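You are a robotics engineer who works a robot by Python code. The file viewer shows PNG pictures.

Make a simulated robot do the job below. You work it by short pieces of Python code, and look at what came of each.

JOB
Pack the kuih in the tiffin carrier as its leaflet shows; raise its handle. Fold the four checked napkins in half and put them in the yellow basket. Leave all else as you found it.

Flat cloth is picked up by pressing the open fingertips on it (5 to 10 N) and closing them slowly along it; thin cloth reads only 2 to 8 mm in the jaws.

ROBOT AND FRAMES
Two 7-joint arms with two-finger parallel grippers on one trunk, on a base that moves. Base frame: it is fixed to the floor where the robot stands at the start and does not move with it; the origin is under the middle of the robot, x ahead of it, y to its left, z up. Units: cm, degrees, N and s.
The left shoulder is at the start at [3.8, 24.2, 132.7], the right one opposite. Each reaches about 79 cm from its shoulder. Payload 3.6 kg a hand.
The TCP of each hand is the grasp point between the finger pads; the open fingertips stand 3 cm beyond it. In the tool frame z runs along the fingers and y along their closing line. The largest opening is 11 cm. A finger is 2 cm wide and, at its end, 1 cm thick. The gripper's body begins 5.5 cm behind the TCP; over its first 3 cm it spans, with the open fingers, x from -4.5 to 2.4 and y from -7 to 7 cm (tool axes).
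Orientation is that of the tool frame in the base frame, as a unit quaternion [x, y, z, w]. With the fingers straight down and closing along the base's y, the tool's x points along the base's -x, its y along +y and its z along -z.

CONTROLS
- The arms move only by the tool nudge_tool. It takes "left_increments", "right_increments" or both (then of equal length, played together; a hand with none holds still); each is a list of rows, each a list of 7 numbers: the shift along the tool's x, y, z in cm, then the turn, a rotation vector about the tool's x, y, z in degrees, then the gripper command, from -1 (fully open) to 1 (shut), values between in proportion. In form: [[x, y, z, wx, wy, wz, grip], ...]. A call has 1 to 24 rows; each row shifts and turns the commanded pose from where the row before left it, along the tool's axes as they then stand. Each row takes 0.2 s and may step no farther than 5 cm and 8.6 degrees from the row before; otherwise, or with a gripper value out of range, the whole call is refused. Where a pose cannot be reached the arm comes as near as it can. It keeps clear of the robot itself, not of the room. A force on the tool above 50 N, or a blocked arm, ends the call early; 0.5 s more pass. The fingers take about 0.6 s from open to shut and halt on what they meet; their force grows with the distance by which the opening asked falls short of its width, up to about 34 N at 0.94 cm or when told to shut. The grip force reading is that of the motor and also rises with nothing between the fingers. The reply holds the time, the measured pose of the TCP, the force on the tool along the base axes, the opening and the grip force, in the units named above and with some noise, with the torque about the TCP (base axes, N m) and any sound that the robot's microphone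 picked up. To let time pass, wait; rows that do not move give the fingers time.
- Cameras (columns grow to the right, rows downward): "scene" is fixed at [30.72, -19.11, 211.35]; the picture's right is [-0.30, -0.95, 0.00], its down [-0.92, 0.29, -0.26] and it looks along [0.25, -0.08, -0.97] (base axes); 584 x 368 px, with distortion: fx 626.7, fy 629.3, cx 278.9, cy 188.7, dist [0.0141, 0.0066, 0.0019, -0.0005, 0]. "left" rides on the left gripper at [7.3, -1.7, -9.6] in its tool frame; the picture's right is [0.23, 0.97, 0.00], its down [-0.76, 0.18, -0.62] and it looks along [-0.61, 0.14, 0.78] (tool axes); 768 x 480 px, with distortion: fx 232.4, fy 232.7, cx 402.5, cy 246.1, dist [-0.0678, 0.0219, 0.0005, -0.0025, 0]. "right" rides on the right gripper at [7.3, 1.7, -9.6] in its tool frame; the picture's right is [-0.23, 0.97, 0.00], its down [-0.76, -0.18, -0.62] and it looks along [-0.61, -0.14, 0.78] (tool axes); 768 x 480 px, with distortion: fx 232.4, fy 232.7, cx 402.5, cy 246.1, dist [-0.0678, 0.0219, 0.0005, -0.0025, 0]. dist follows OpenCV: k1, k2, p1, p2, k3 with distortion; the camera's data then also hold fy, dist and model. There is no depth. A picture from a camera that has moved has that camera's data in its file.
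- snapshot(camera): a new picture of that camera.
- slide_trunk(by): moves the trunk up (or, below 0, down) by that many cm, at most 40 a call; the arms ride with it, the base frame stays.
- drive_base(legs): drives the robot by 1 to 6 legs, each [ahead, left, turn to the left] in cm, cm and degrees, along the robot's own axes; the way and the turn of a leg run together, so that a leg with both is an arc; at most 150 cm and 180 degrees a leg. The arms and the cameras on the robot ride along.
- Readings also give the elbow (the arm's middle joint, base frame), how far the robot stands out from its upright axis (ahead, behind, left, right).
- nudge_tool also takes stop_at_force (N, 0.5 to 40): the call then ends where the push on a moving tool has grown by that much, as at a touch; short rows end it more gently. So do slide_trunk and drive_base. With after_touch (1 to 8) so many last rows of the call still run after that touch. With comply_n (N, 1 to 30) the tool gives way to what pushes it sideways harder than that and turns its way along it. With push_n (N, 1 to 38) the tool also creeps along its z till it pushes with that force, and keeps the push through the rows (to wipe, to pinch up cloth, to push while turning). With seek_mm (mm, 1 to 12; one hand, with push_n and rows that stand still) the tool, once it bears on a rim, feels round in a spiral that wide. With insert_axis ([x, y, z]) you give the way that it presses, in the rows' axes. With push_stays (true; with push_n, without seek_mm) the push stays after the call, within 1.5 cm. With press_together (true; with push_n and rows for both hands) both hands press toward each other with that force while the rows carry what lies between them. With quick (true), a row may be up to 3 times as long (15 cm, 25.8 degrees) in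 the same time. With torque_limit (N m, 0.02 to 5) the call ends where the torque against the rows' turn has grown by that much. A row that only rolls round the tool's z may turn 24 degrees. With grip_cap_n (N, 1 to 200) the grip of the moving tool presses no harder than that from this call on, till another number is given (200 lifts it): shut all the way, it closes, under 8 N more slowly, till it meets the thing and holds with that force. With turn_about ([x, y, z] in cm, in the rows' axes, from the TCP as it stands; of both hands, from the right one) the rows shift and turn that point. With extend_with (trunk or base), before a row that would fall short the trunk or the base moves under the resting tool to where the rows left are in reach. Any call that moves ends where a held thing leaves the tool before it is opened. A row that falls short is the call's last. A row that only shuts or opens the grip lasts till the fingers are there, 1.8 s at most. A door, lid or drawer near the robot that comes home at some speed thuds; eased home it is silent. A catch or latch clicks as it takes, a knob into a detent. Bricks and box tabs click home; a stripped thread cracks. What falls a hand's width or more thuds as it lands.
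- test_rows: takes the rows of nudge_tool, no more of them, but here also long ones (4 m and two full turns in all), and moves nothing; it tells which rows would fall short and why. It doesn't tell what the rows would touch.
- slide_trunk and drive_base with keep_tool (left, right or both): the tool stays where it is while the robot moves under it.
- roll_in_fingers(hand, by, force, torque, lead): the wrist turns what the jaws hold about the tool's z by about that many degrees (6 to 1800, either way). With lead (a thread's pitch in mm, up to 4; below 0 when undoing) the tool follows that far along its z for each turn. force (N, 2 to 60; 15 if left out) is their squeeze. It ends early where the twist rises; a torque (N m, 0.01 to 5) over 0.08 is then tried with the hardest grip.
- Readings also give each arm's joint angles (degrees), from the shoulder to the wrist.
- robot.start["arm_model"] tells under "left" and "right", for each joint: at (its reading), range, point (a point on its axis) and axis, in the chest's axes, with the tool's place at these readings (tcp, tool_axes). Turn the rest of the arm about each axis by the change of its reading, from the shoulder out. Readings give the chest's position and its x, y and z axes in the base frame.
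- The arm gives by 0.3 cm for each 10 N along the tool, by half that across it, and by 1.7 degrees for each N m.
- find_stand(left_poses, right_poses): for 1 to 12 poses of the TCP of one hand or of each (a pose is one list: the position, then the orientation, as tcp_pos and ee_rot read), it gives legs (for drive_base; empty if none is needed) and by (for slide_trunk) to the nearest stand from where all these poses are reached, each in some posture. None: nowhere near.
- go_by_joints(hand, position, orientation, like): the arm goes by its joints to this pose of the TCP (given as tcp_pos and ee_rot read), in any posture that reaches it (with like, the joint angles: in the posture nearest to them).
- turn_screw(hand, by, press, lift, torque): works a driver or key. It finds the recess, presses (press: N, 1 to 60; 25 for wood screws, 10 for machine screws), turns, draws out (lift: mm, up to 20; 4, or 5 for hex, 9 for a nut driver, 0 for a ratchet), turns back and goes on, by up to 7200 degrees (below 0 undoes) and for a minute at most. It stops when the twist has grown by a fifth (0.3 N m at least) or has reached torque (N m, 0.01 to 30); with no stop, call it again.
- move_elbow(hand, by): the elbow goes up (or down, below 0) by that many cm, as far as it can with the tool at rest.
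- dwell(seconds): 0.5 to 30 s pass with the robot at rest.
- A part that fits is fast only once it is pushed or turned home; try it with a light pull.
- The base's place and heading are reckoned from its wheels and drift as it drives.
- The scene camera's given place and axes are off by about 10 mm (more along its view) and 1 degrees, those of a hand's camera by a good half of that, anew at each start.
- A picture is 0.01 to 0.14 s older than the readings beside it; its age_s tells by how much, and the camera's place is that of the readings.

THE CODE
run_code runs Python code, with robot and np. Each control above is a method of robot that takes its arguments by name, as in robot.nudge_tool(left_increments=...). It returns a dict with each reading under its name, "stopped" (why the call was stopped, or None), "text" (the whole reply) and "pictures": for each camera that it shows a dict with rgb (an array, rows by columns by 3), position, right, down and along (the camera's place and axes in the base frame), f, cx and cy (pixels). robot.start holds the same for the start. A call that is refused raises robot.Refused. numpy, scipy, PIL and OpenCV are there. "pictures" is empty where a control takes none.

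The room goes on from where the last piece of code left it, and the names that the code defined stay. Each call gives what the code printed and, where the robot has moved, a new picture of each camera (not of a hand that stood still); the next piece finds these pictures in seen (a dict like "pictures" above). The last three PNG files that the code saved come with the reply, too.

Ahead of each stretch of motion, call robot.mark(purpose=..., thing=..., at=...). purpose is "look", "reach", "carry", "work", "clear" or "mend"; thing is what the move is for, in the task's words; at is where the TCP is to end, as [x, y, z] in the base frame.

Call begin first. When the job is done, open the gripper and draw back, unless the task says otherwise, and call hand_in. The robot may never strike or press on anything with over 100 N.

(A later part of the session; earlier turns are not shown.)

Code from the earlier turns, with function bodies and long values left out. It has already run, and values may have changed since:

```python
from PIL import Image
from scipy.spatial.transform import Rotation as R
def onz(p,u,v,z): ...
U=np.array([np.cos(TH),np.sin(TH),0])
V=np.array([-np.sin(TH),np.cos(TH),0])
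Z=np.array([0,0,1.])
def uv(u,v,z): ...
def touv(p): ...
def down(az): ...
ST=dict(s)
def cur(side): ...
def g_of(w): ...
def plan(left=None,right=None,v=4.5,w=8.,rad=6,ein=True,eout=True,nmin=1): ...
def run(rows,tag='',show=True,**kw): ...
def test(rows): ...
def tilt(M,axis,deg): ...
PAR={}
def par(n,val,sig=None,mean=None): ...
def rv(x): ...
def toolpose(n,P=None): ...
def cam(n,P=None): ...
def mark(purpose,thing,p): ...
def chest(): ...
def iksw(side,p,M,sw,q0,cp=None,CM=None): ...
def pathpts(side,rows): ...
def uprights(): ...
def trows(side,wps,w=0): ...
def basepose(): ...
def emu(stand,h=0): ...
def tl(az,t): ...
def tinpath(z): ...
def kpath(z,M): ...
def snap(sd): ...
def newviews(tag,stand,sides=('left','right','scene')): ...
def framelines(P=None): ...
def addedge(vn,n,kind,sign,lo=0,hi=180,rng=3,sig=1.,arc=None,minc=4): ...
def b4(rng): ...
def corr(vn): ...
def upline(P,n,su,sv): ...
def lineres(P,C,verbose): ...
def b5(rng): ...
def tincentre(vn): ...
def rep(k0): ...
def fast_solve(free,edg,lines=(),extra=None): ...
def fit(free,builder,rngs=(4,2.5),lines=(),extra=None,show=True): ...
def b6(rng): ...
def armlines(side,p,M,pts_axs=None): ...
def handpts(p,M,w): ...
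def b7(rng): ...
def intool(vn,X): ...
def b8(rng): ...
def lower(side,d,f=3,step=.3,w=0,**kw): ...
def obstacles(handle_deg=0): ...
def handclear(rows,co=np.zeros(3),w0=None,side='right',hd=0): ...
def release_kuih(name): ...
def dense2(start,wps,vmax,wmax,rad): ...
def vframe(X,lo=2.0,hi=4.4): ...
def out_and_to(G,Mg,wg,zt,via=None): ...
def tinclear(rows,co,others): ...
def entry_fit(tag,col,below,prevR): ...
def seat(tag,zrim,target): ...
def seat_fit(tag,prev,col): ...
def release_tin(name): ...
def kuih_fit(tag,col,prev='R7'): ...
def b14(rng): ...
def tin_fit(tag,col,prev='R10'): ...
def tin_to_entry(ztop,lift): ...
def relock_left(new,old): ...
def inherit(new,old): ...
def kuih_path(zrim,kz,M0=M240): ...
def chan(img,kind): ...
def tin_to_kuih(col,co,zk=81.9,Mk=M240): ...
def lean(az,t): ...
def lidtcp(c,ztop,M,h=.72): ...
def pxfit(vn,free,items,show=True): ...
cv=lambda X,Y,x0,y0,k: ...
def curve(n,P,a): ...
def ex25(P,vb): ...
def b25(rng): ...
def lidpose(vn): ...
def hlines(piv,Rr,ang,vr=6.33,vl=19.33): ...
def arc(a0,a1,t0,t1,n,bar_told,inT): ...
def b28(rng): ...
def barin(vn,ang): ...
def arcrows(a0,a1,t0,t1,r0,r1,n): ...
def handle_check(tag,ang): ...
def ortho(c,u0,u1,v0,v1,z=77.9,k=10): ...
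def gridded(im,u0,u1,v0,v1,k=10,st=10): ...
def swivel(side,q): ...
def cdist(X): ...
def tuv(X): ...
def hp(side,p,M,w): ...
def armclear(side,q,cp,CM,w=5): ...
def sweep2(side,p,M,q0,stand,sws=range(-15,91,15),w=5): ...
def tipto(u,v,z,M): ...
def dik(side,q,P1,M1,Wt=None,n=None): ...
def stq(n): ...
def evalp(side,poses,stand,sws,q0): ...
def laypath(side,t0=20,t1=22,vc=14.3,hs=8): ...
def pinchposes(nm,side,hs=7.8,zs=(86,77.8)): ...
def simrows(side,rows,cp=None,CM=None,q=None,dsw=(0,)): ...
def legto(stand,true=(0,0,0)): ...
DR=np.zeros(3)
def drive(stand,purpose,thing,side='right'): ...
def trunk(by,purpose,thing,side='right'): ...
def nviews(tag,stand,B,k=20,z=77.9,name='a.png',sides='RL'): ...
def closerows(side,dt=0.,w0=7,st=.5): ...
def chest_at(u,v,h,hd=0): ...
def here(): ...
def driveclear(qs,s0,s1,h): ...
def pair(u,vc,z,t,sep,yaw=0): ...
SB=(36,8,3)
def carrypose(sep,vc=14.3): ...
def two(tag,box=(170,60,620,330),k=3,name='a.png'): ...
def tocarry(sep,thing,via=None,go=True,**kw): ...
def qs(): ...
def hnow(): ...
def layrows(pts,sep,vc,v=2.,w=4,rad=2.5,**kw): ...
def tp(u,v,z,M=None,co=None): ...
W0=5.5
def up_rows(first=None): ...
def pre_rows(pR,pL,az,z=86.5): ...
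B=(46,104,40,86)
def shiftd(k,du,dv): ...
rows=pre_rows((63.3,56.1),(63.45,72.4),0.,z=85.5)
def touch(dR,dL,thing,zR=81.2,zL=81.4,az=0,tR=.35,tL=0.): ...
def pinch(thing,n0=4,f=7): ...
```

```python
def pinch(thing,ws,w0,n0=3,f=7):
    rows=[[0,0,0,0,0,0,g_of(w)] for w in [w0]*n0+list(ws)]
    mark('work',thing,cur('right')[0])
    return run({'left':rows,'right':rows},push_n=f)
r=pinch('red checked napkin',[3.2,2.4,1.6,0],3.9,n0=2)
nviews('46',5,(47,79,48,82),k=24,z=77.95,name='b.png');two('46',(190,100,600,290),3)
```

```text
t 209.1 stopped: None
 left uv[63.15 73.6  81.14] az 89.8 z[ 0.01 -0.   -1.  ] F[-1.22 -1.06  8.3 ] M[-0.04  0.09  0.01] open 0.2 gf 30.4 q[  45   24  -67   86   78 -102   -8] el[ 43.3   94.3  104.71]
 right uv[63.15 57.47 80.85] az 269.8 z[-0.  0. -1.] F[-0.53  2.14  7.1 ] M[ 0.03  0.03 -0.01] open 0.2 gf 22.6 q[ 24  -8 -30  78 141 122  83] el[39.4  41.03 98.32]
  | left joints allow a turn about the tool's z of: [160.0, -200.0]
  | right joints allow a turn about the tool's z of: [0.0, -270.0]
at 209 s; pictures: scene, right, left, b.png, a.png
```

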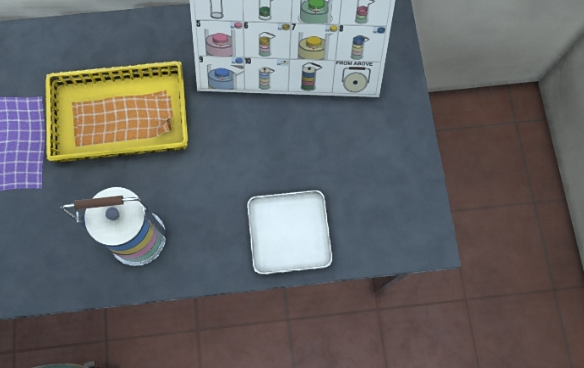

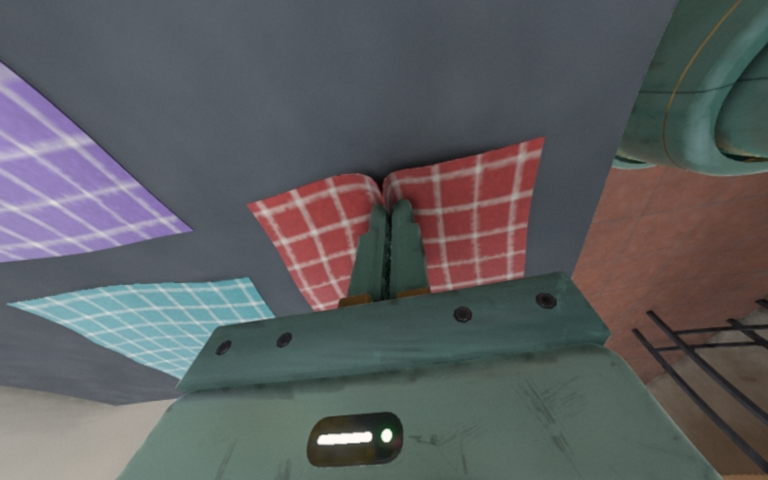

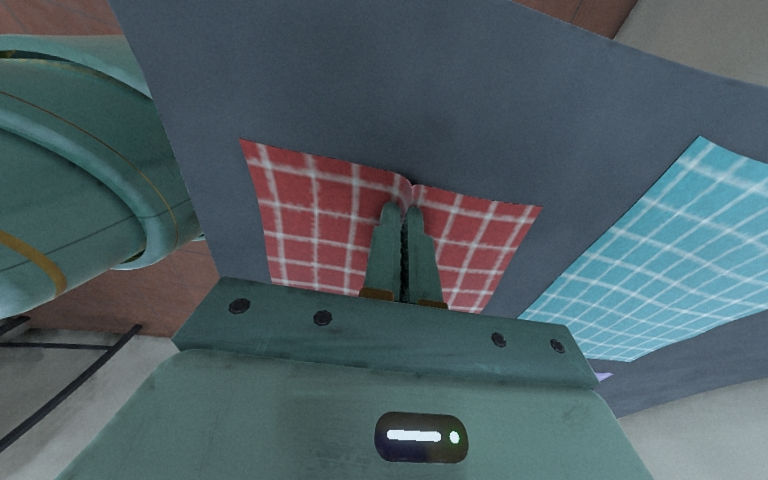

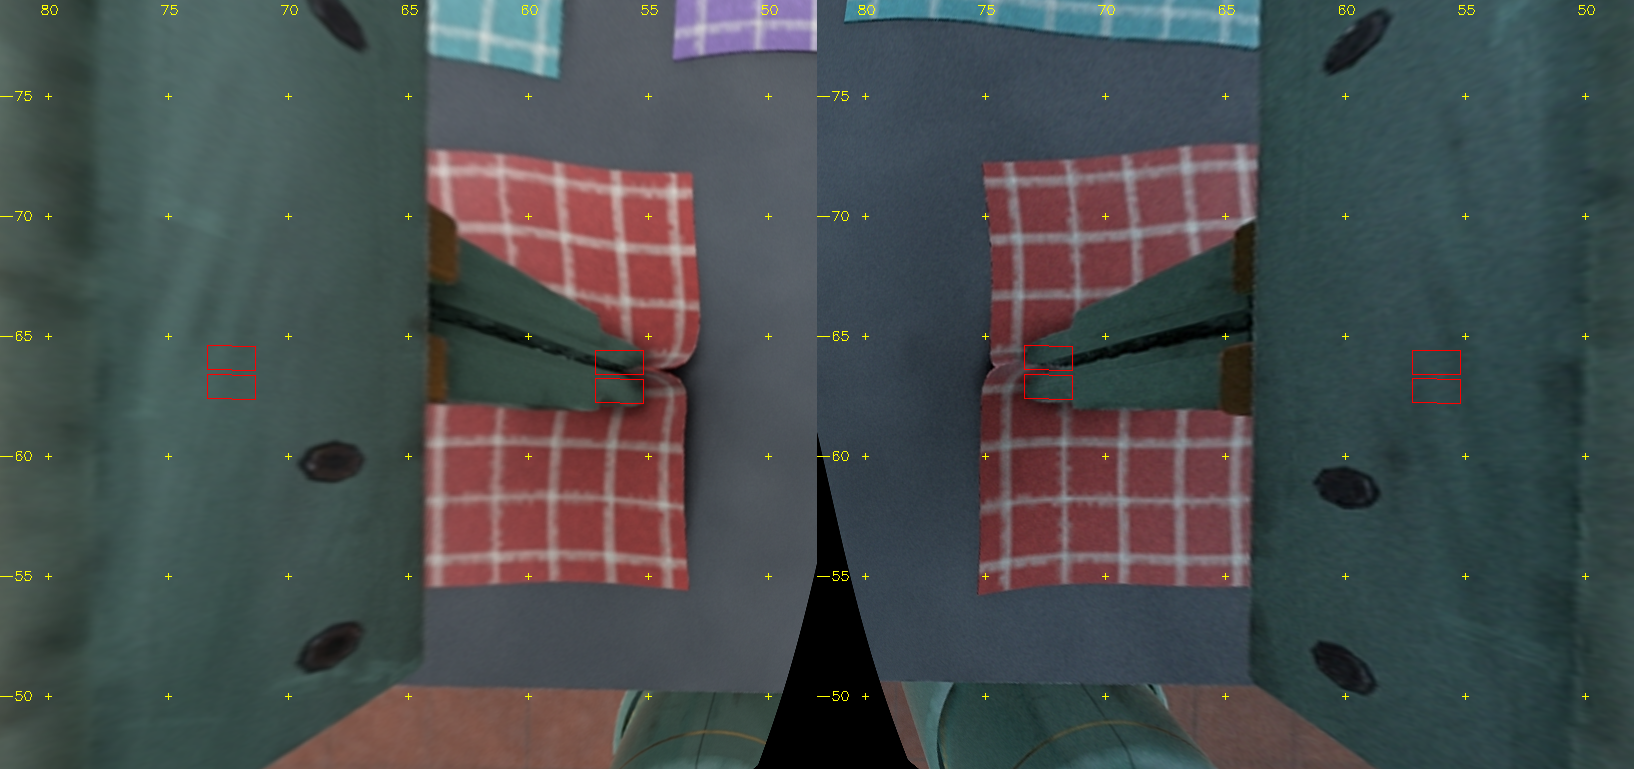

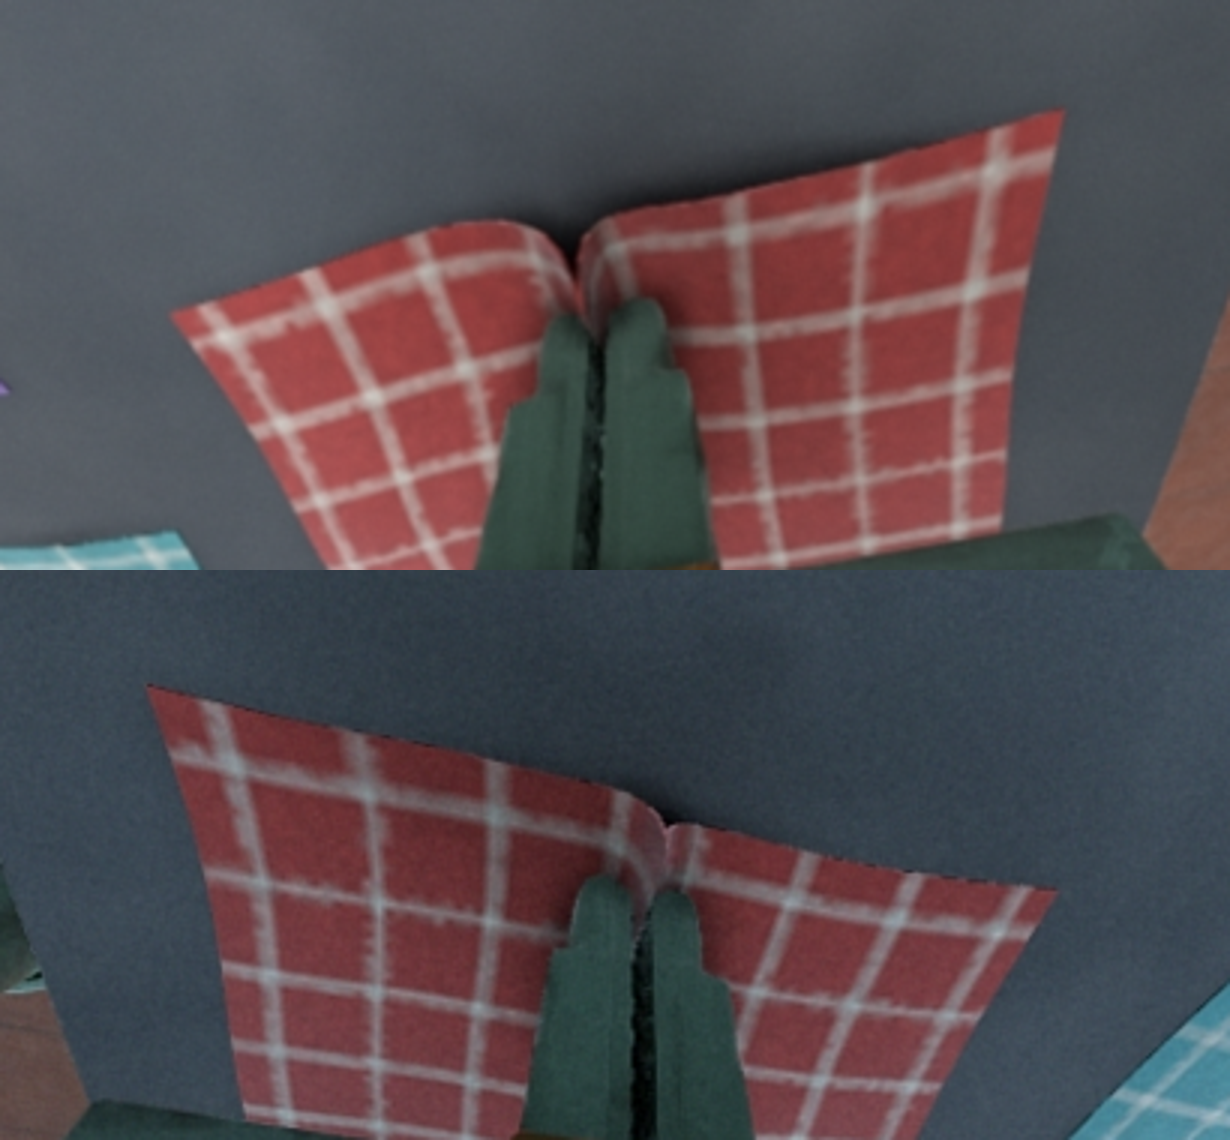

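```python
def carrypose(sep,vc=14.6):
    P_=pair(101,vc,115,20,sep);b,Q=basepose();b2=uv(SB[0],SB[1],0);Q2=rv([0,0,-11.2+SB[2]])
    return {sd:(b+Q@Q2.T@(p-b2),Q@Q2.T@M) for sd,(p,M) in P_.items()}
def lift_rows(sep,dz=0):
    CP=carrypose(sep);wp={}
    for sd in('left','right'):
        p,M=cur(sd);wp[sd]=[(p+9*Z,M,0),(CP[sd][0]+dz*Z,CP[sd][1],0)]
    return plan(**wp,v=lambda X:np.interp(X[:,2],[84,95],[1.6,3.8]),w=5,rad=5)
sep=np.linalg.norm(cur('left')[0]-cur('right')[0])-.1;print(sep)
rows=lift_rows(sep);test(rows);simrows('right',rows)
print([round(np.linalg.norm(a[0]-b_[0]),2) for a,b_ in zip(pathpts('left',rows),pathpts('right',rows))])
```

```text
16.029271527257514
16 rows: every row is in reach
right clear (np.float64(16.3), 10, array([16.3, 17. , 29. ])) margin 9 sw [ 6. 11. 22. 29. 30. 23. 22.] q end [ 81. -12. -23.  50. 142. 135.  69.]
[np.float64(16.13), np.float64(16.13), np.float64(16.13), np.float64(16.13), np.float64(16.13), np.float64(16.13), np.float64(16.12), np.float64(16.12), np.float64(16.11), np.float64(16.09), np.float64(16.08), np.float64(16.07), np.float64(16.06), np.float64(16.05), np.float64(16.04), np.float64(16.03), np.float64(16.03)]
at 209 s; pictures: scene
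```

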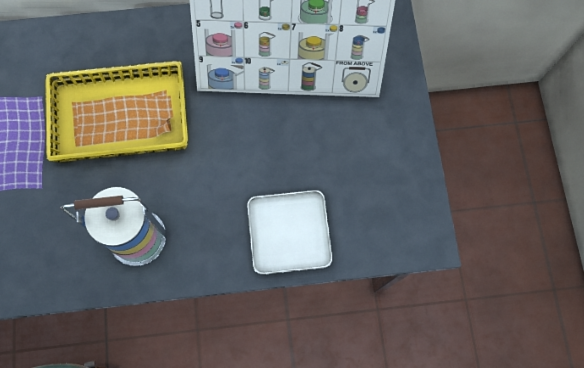

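```python
SB=(35.7,8,3)
mark('work','red checked napkin (fold in half)',pathpts('right',rows)[-1][0])
r=run(rows)
dc=driveclear(qs(),here(),SB,hnow());print(dc)
ok=not r['stopped'] and min(v[0] for v in dc.values())>4 and min(ST['left_opening'],ST['right_opening'])>.1
if ok: r=drive(SB,'carry','red checked napkin')
par('d6',PAR['d5'],[1,1,1]);newviews('47',6)
B=(70,112,-12,42)
Image.fromarray(np.hstack([gridded(ortho(cam(n),*B,z=82.5,k=14),*B,k=14) for n in('R47','L47')])).save('a.png')
print(touv(corr('R47')),touv(corr('L47')))
```

```text
t 212.8 stopped: None
 left uv[ 84.77  73.76 117.54] az 90.9 z[ 0.34  0.01 -0.94] F[-0.39 -0.08  0.  ] M[ 0.01 -0.04  0.  ] open 0.2 gf 30.3 q[  89    9  -56   57   94 -121  -15] el[ 55.09  87.35 124.99]
 right uv[ 85.02  57.76 117.37] az 270.8 z[ 0.34  0.   -0.94] F[0.2  0.55 0.  ] M[-0.03  0.06 -0.02] open 0.2 gf 22.0 q[ 81 -13 -22  49 140 135  68] el[ 56.64  44.34 121.89]
  | left joints allow a turn about the tool's z of: [150.0, -190.0]
  | right joints allow a turn about the tool's z of: [110.0, -250.0]
{'left': (17.5, 1.0, array([17.5, 19.5, 31. ]), array([ 70.,  37., 125.])), 'right': (7.5, 0.57, array([ 7.5,  8.2, 25.9]), array([ 65.,  15., 122.]))}
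leg [11.9, -49.7, -0.7]
t 216.2 stopped: None
 left uv[ 99.96  23.95 117.43] az 90.3 z[ 0.34  0.   -0.94] F[ 0.04 -0.2  -0.1 ] M[ 0.02  0.02 -0.01] open 0.2 gf 30.8 q[  89   10  -56   57   94 -121  -15] el[ 70.47  38.01 124.89]
 right uv[100.11   7.92 117.39] az 270.1 z[ 0.33 -0.   -0.94] F[ 0.35 -0.24  0.4 ] M[0.05 0.09 0.02] open 0.2 gf 22.2 q[ 81 -13 -22  49 140 135  68] el[ 71.63  -5.08 121.9 ]
base [36.12  9.09  0.  ] 3.1999999999999993
[ 0.09 -1.33  0.  ] [ 0.24 -1.29 -0.15]
at 217 s; pictures: scene, right, left, a.png
```

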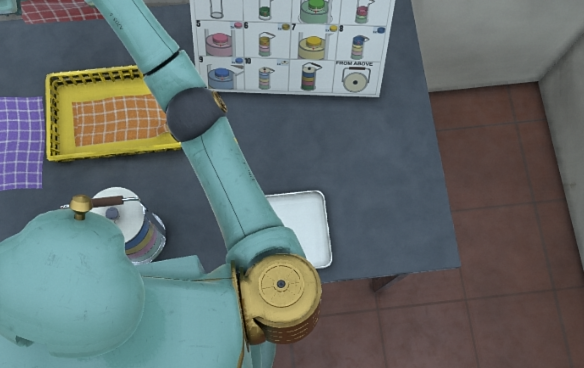

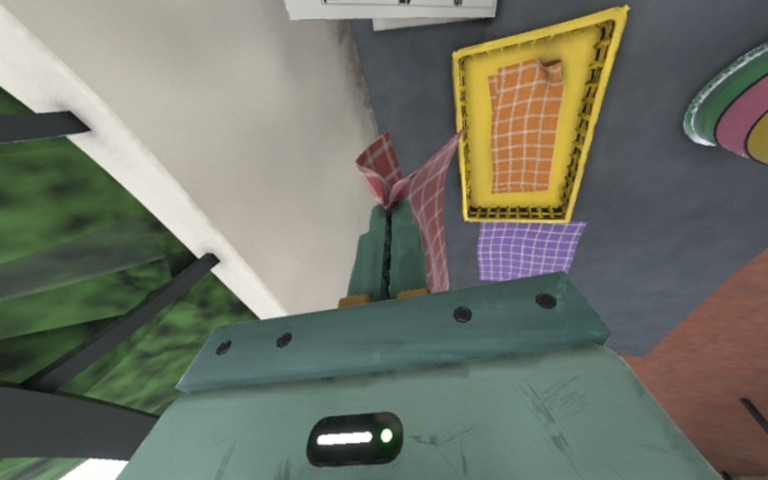

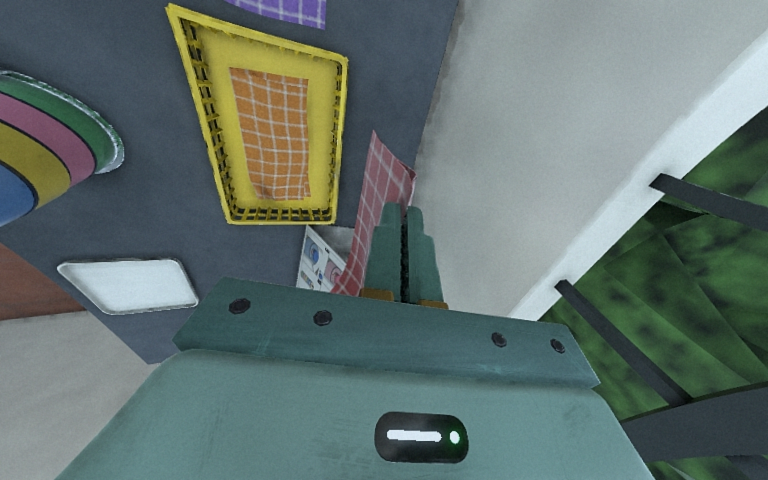

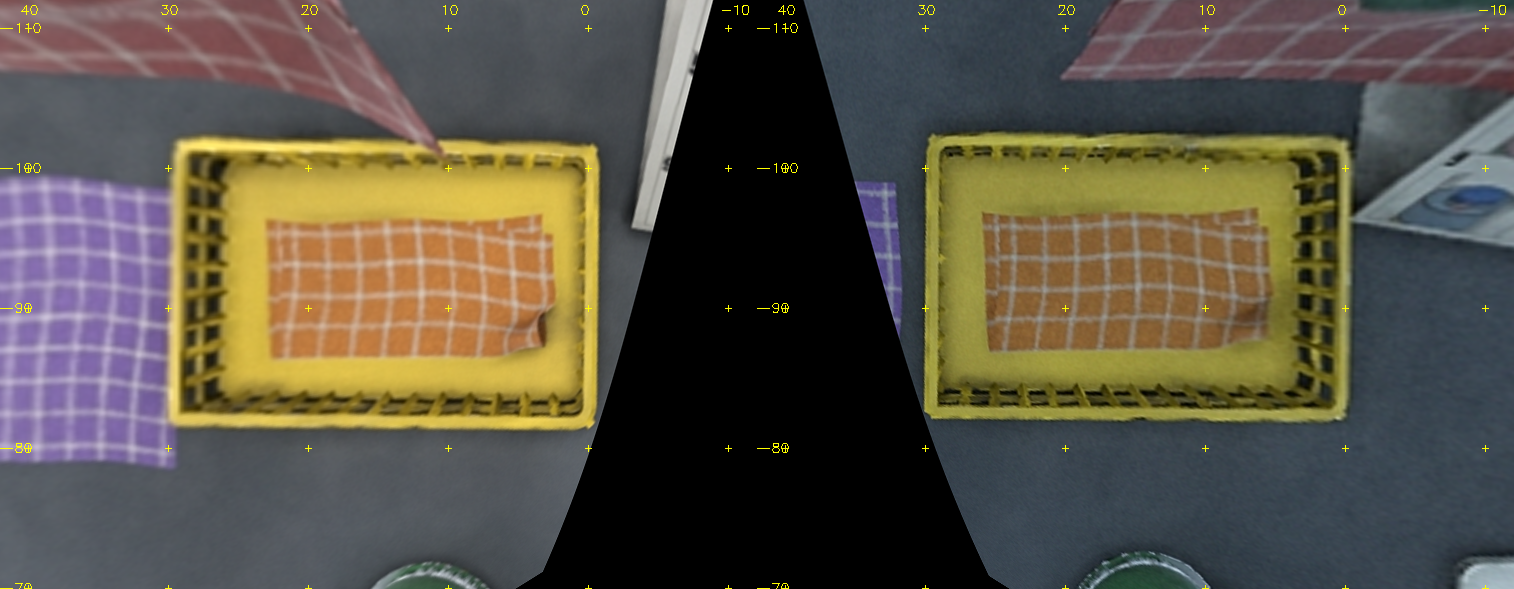

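```python
def hang(tag,pxs,side='R'):
    c=cam(side+tag);p,M=toolpose(side+tag);tip=p+3*M[:,2]
    for nm,px in pxs.items():
        print(nm,[touv(onz(c,*px,tip[2]-d)-tip) for d in(7,8,9)])
hang('47',dict(near=(461,131),far=(387,133),farside=(356,162)));hang('47',dict(left=(374,131)),'L')
print('orange before');hang('36',dict(near=(434,122),far=(387,123)));hang('36',dict(left=(371,127)),'L')
two('47',(300,100,500,300),4)
```

```text
near [array([-3.55, -2.6 , -7.  ]), array([-3.41, -2.33, -8.  ]), array([-3.27, -2.06, -9.  ])]
far [array([ 2.25, -3.24, -7.  ]), array([ 2.71, -3.01, -8.  ]), array([ 3.17, -2.78, -9.  ])]
farside [array([ 5.99, -1.22, -7.  ]), array([ 6.65, -0.88, -8.  ]), array([ 7.32, -0.53, -9.  ])]
left [array([-0.46,  3.22, -7.  ]), array([-0.18,  2.98, -8.  ]), array([ 0.11,  2.74, -9.  ])]
orange before
near [array([-1.58, -3.48, -7.  ]), array([-1.32, -3.26, -8.  ]), array([-1.07, -3.04, -9.  ])]
far [array([ 2.13, -3.94, -7.  ]), array([ 2.59, -3.75, -8.  ]), array([ 3.05, -3.55, -9.  ])]
left [array([-0.68,  3.48, -7.  ]), array([-0.39,  3.26, -8.  ]), array([-0.11,  3.03, -9.  ])]
at 217 s; pictures: a.png
```

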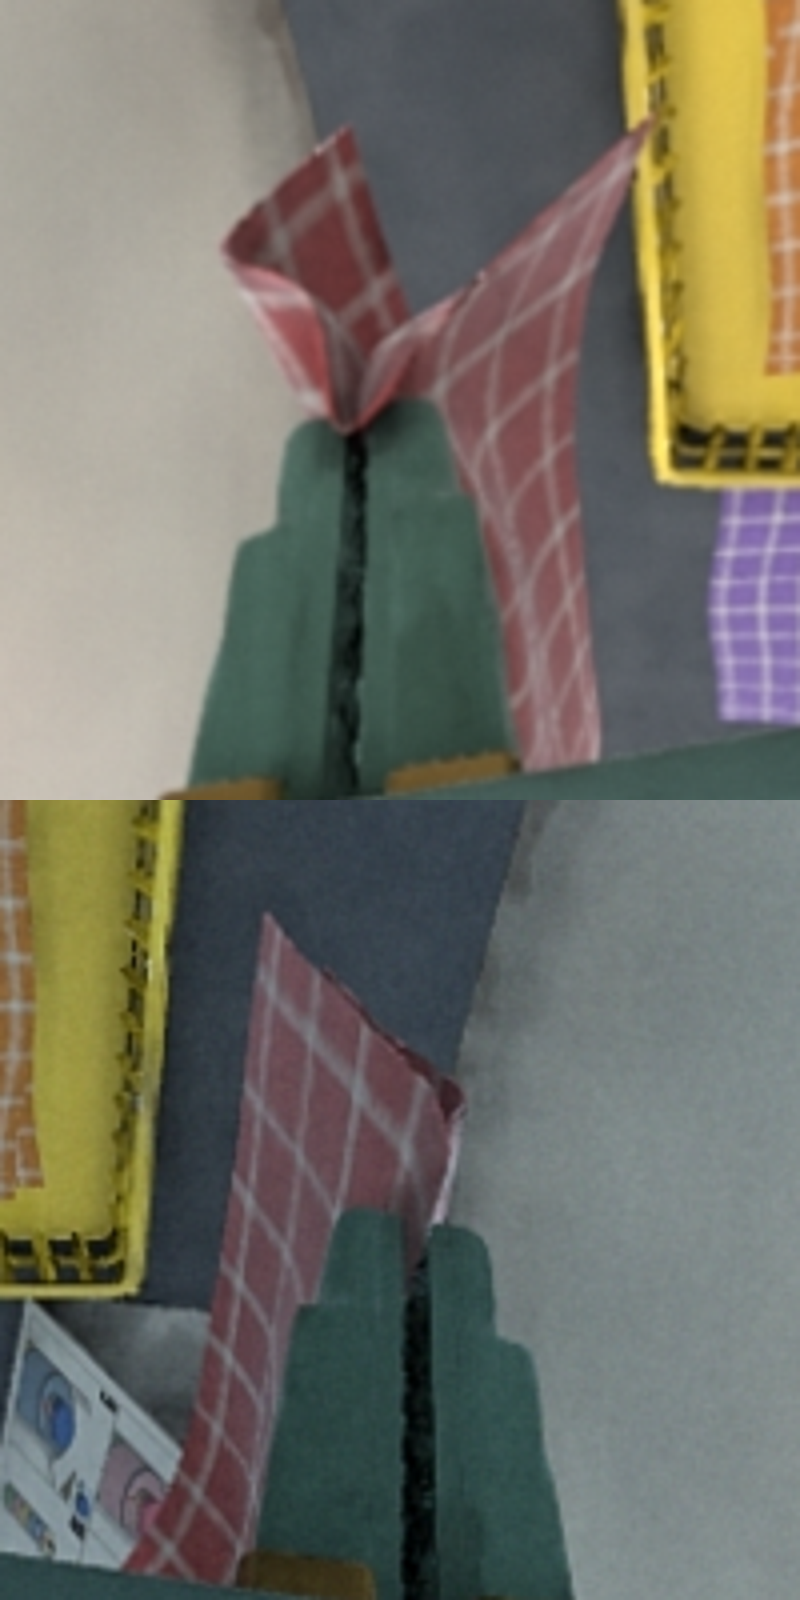

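```python
DR[:]=[0.05,-1.3,-0.1]
rows=layrows([(99.6,97,21,0),(99.6,88.2,22,0),(97.3,86.6,22,0),(94.2,86,22,0)],sep,15.2,v=lambda X:np.interp(X[:,2],[92,99],[1.2,3.6]),rad=1.5)
test(rows);simrows('right',rows)
mark('carry','red checked napkin',pathpts('right',rows)[-1][0])
r=run(rows)
cp,CM=chest();print(armclear('right',qs()['right'],cp,CM),swivel('right',qs()['right'])[0])
newviews('48',6);two('48',(260,90,520,290),4)
```

```text
16 rows: every row is in reach
right clear (np.float64(3.4), 16, array([ 6. ,  3.4, 12.8])) margin 7 sw [20. 15.  7.  3.  2.  2.  2.] q end [ 38. -15. -20.  66. 139. 100.  87.]
t 221.1 stopped: None
 left uv[93.08 24.54 88.82] az 90.1 z[ 0.37 -0.   -0.93] F[ 0.02 -0.1  -0.2 ] M[0.02 0.   0.  ] open 0.2 gf 30.0 q[ 57  19 -65  74  63 -88 -18] el[ 63.5   42.74 108.61]
 right uv[92.95  8.58 88.77] az 270.1 z[ 0.37  0.   -0.93] F[0.59 0.12 0.2 ] M[0.01 0.12 0.01] open 0.2 gf 22.1 q[ 38 -15 -20  67 138 100  86] el[ 60.4   -4.85 102.89]
  | left joints allow a turn about the tool's z of: [160.0, -220.0]
  | right joints allow a turn about the tool's z of: [0.0, -270.0]
((np.float64(5.937689826566516), np.float64(3.3181921508455705), np.float64(12.709742256279045)), array([ 60.39,  -4.85, 102.93])) 1.4850472694465644
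at 221 s; pictures: scene, right, left, a.png
```

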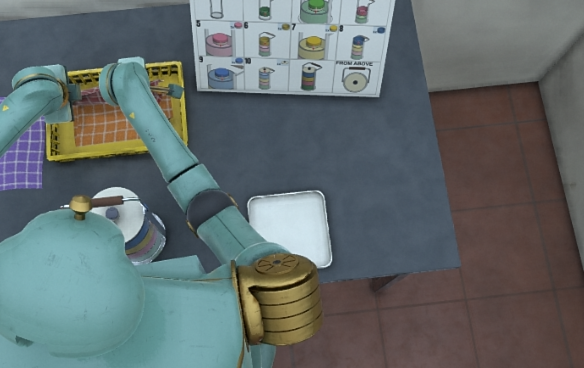

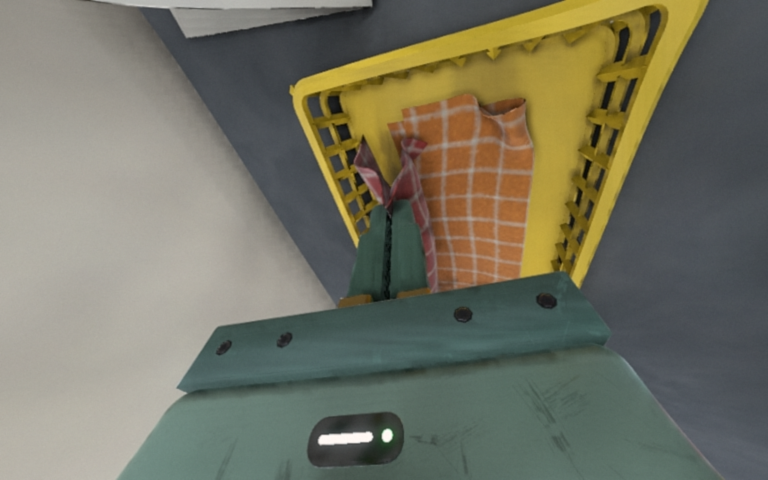

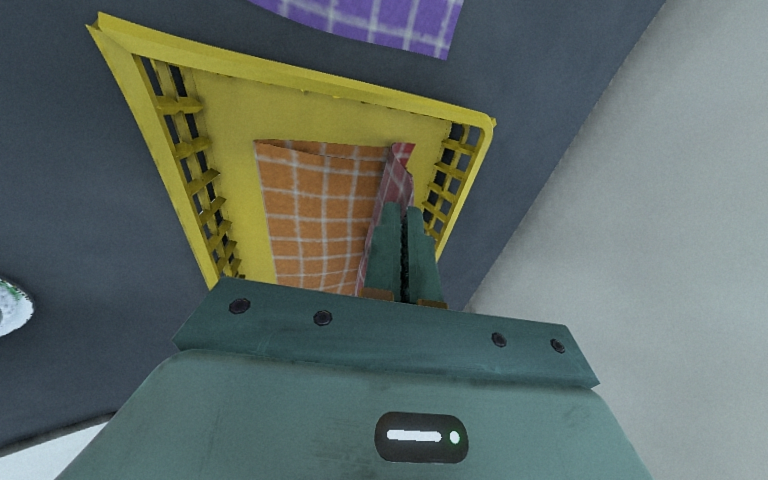

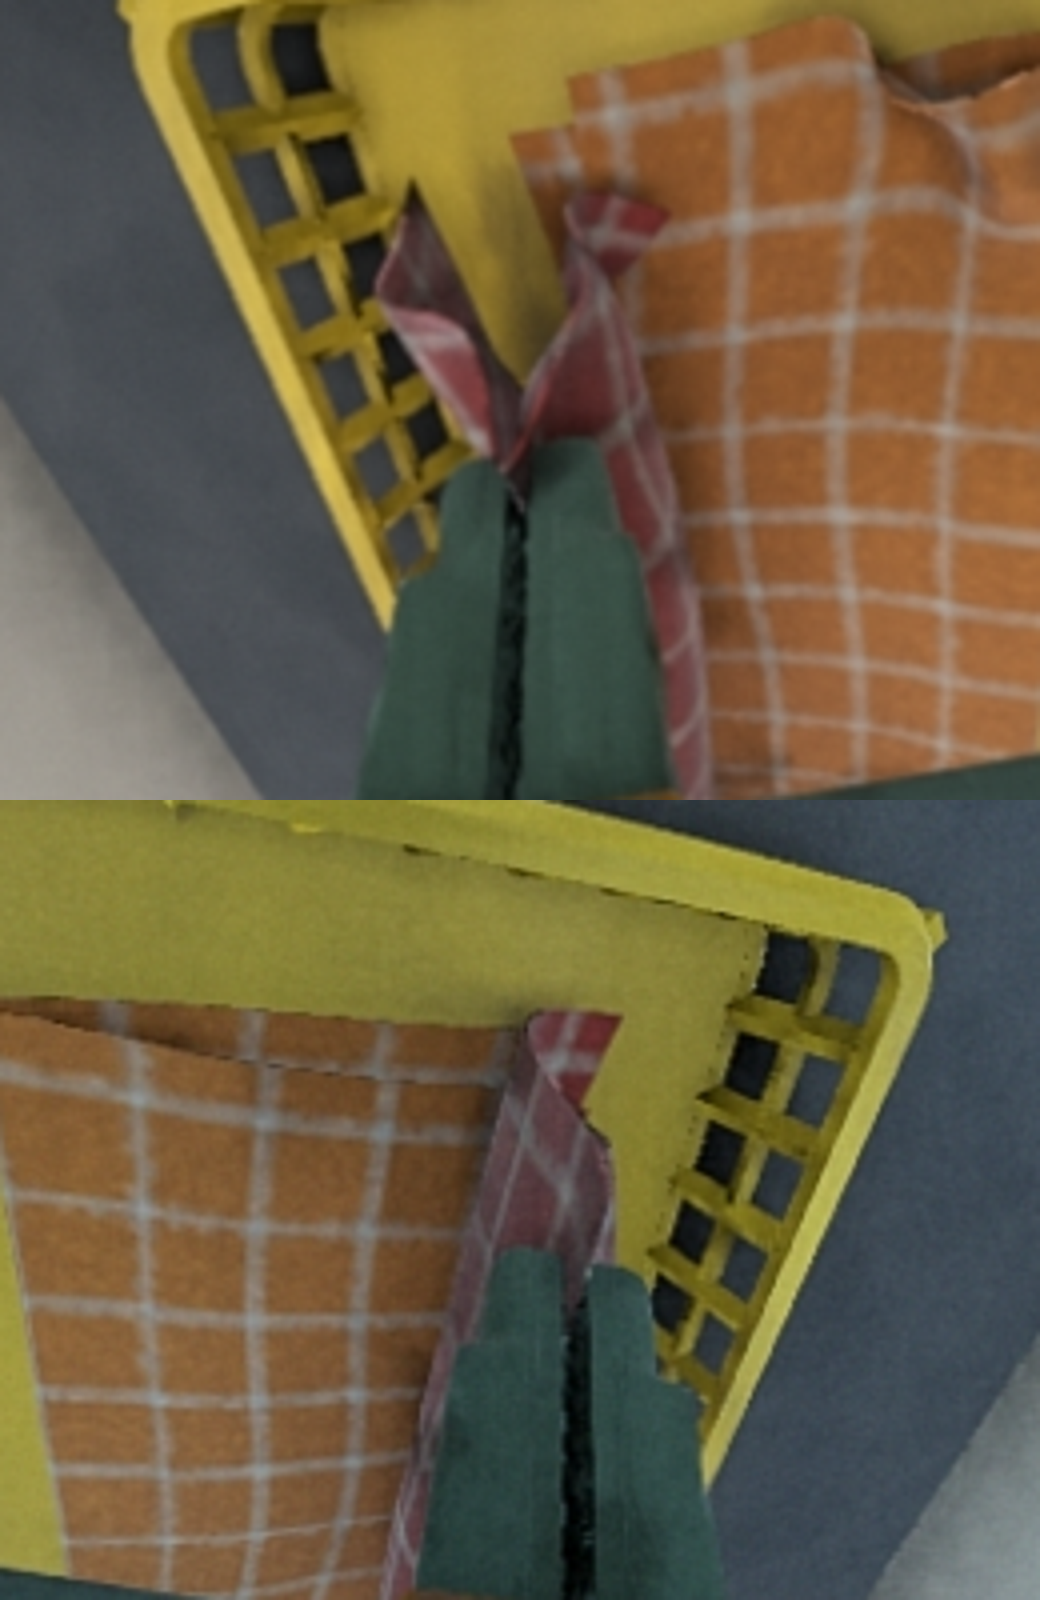

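```python
c=cam('R48')
for nm,px in dict(tip=(427,144),root=(402,141),hem1=(413,158),far=(363,136)).items(): print(nm,touv(onz(c,*px,78.6)))
print('left hem',touv(onz(cam('L48'),415,144,78.5)),touv(onz(cam('L48'),393,144,78.6)))
(pl,Ml),(pr,Mr)=cur('left'),cur('right')
Q=R.from_rotvec(np.radians(-6)*U).as_matrix()
rows=plan(left=[(pl-.3*U,Ml,0)],right=[(pr-1.2*U+1.6*Z+.1*V,Mr,0)],v=.7)
mark('mend','red checked napkin (free its corner)',pr-1.2*U+1.6*Z)
r=run(rows)
newviews('49',6);two('49',(260,90,520,290),4)
```

```text
tip [93.73  5.43 78.6 ]
root [95.81  4.96 78.6 ]
hem1 [95.15  6.46 78.6 ]
far [99.3   4.12 78.6 ]
left hem [98.18 25.8  78.5 ] [96.12 25.59 78.6 ]
t 222.7 stopped: None
 left uv[92.75 24.52 88.79] az 90.1 z[ 0.37 -0.   -0.93] F[ 0.12 -0.08 -0.2 ] M[0.01 0.02 0.  ] open 0.2 gf 30.0 q[ 56  20 -65  75  63 -88 -18] el[ 63.38  42.95 108.48]
 right uv[91.79  8.69 90.42] az 270.1 z[ 0.37  0.   -0.93] F[0.63 0.43 0.  ] M[-0.02  0.11 -0.02] open 0.2 gf 22.1 q[ 37 -14 -22  73 136 106  84] el[ 59.82  -5.08 102.39]
  | left joints allow a turn about the tool's z of: [160.0, -220.0]
  | right joints allow a turn about the tool's z of: [0.0, -270.0]
at 223 s; pictures: scene, right, left, a.png
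```

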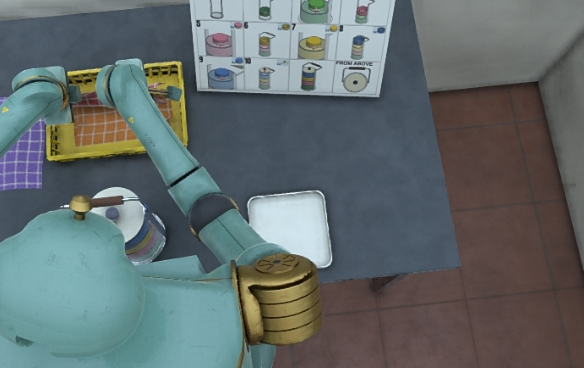

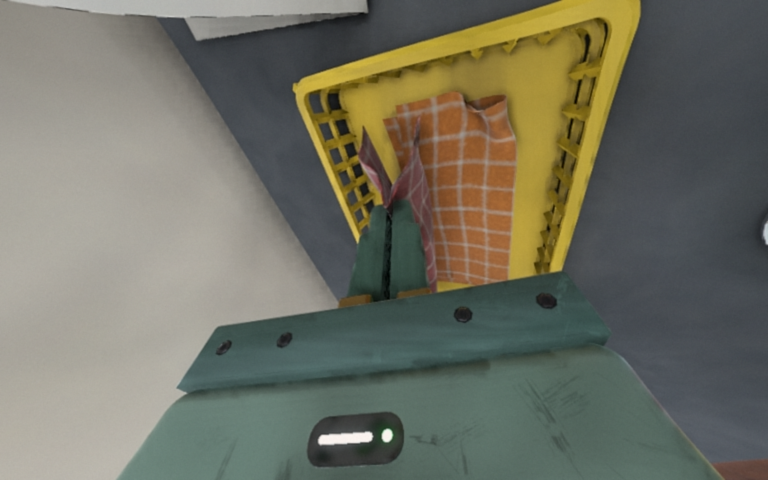

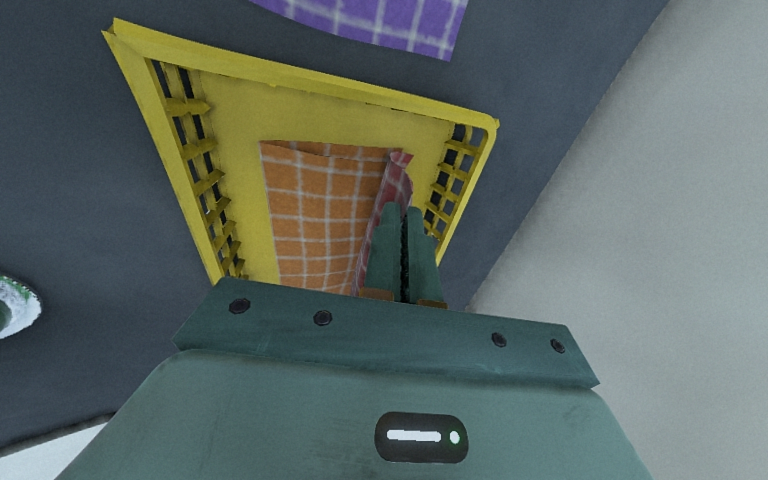

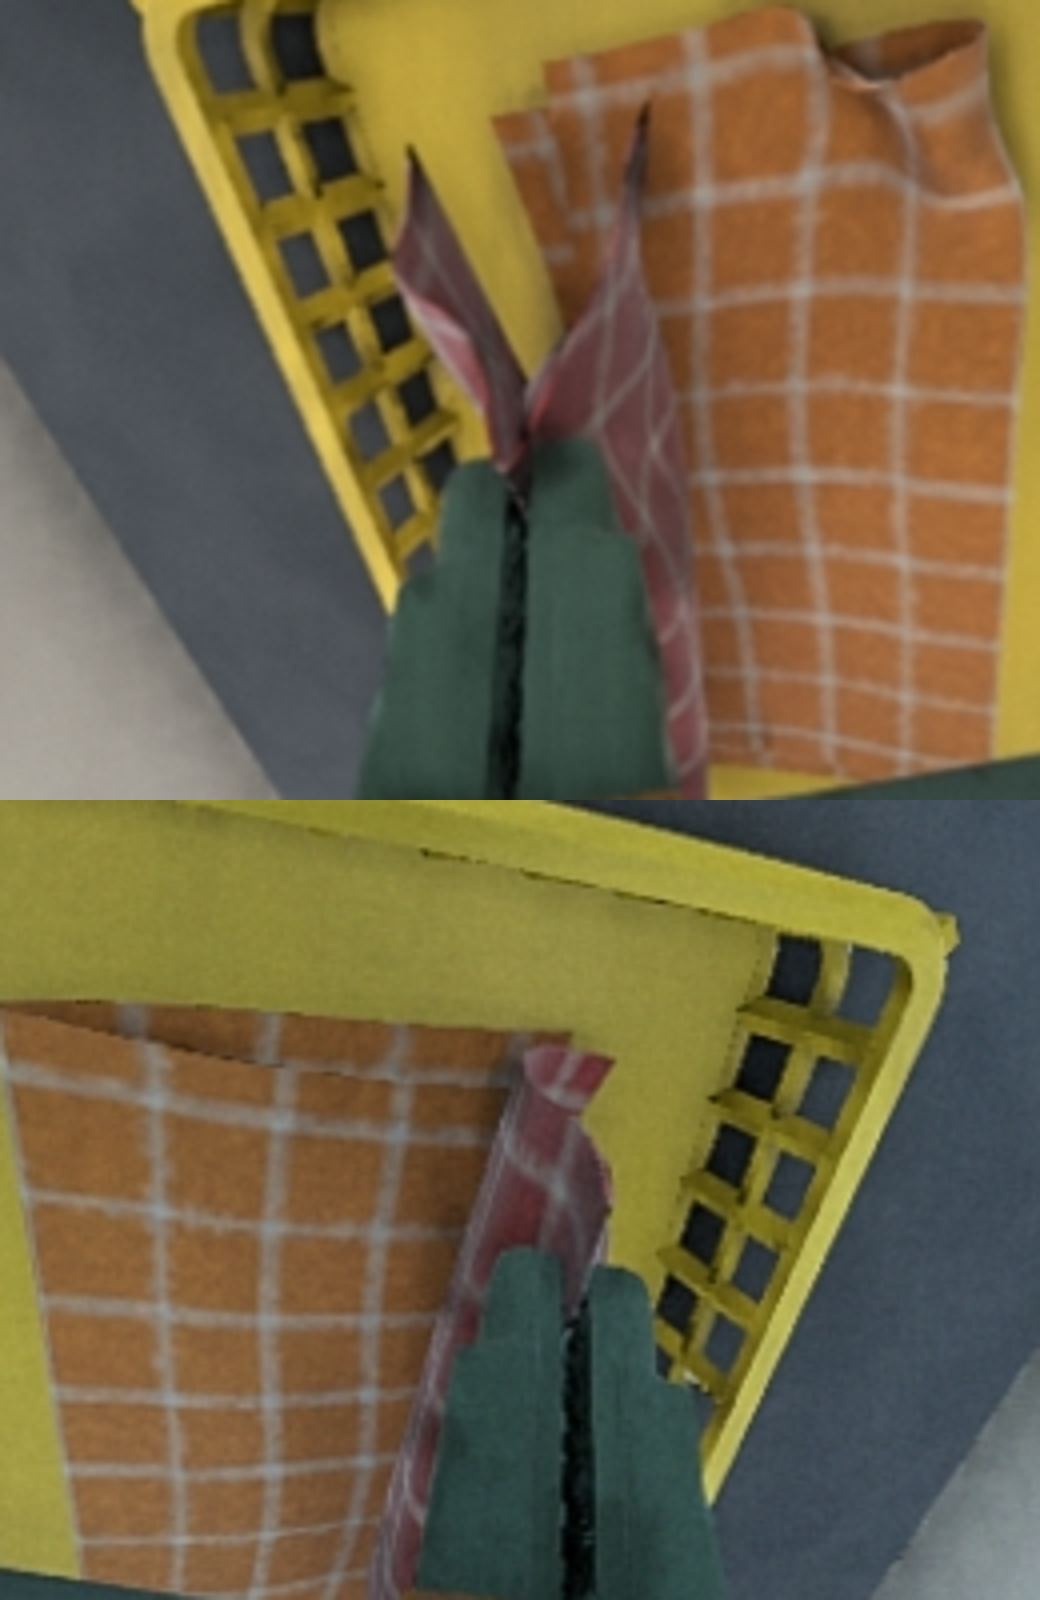

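```python
def layrows2(ptsL,ptsR,sep,vc,v=1.3,rad=1.5,**kw):
    wp={}
    for sd,pts in(('left',ptsL),('right',ptsR)):
        wp[sd]=[(*pair(u-DR[0],vc-DR[1],z,t,sep)[sd],wd) for u,z,t,wd in pts]
    return plan(**wp,v=v,w=4,rad=rad,**kw)
rows=layrows2([(92.8,84.9,21,0)],[(92.9,86,22,0),(92.5,84.9,21,0)],sep,15.2,v=.9,rad=.6)
mark('carry','red checked napkin',pathpts('right',rows)[-1][0])
r=run(rows)
newviews('50',6);two('50',(260,90,520,290),4)
```

```text
t 224.7 stopped: None
 left uv[91.67 24.52 87.72] az 90.1 z[ 0.36 -0.   -0.93] F[ 0.14 -0.18 -0.1 ] M[ 0.    0.04 -0.02] open 0.2 gf 30.7 q[ 55  20 -65  77  62 -88 -17] el[ 62.79  43.23 108.02]
 right uv[91.36  8.45 87.74] az 270.1 z[ 0.36 -0.   -0.93] F[0.31 0.47 0.3 ] M[-0.01  0.08  0.  ] open 0.2 gf 22.5 q[ 35 -15 -20  70 137 101  85] el[ 59.06  -4.82 101.97]
  | left joints allow a turn about the tool's z of: [160.0, -220.0]
  | right joints allow a turn about the tool's z of: [0.0, -280.0]
at 225 s; pictures: scene, right, left, a.png
```

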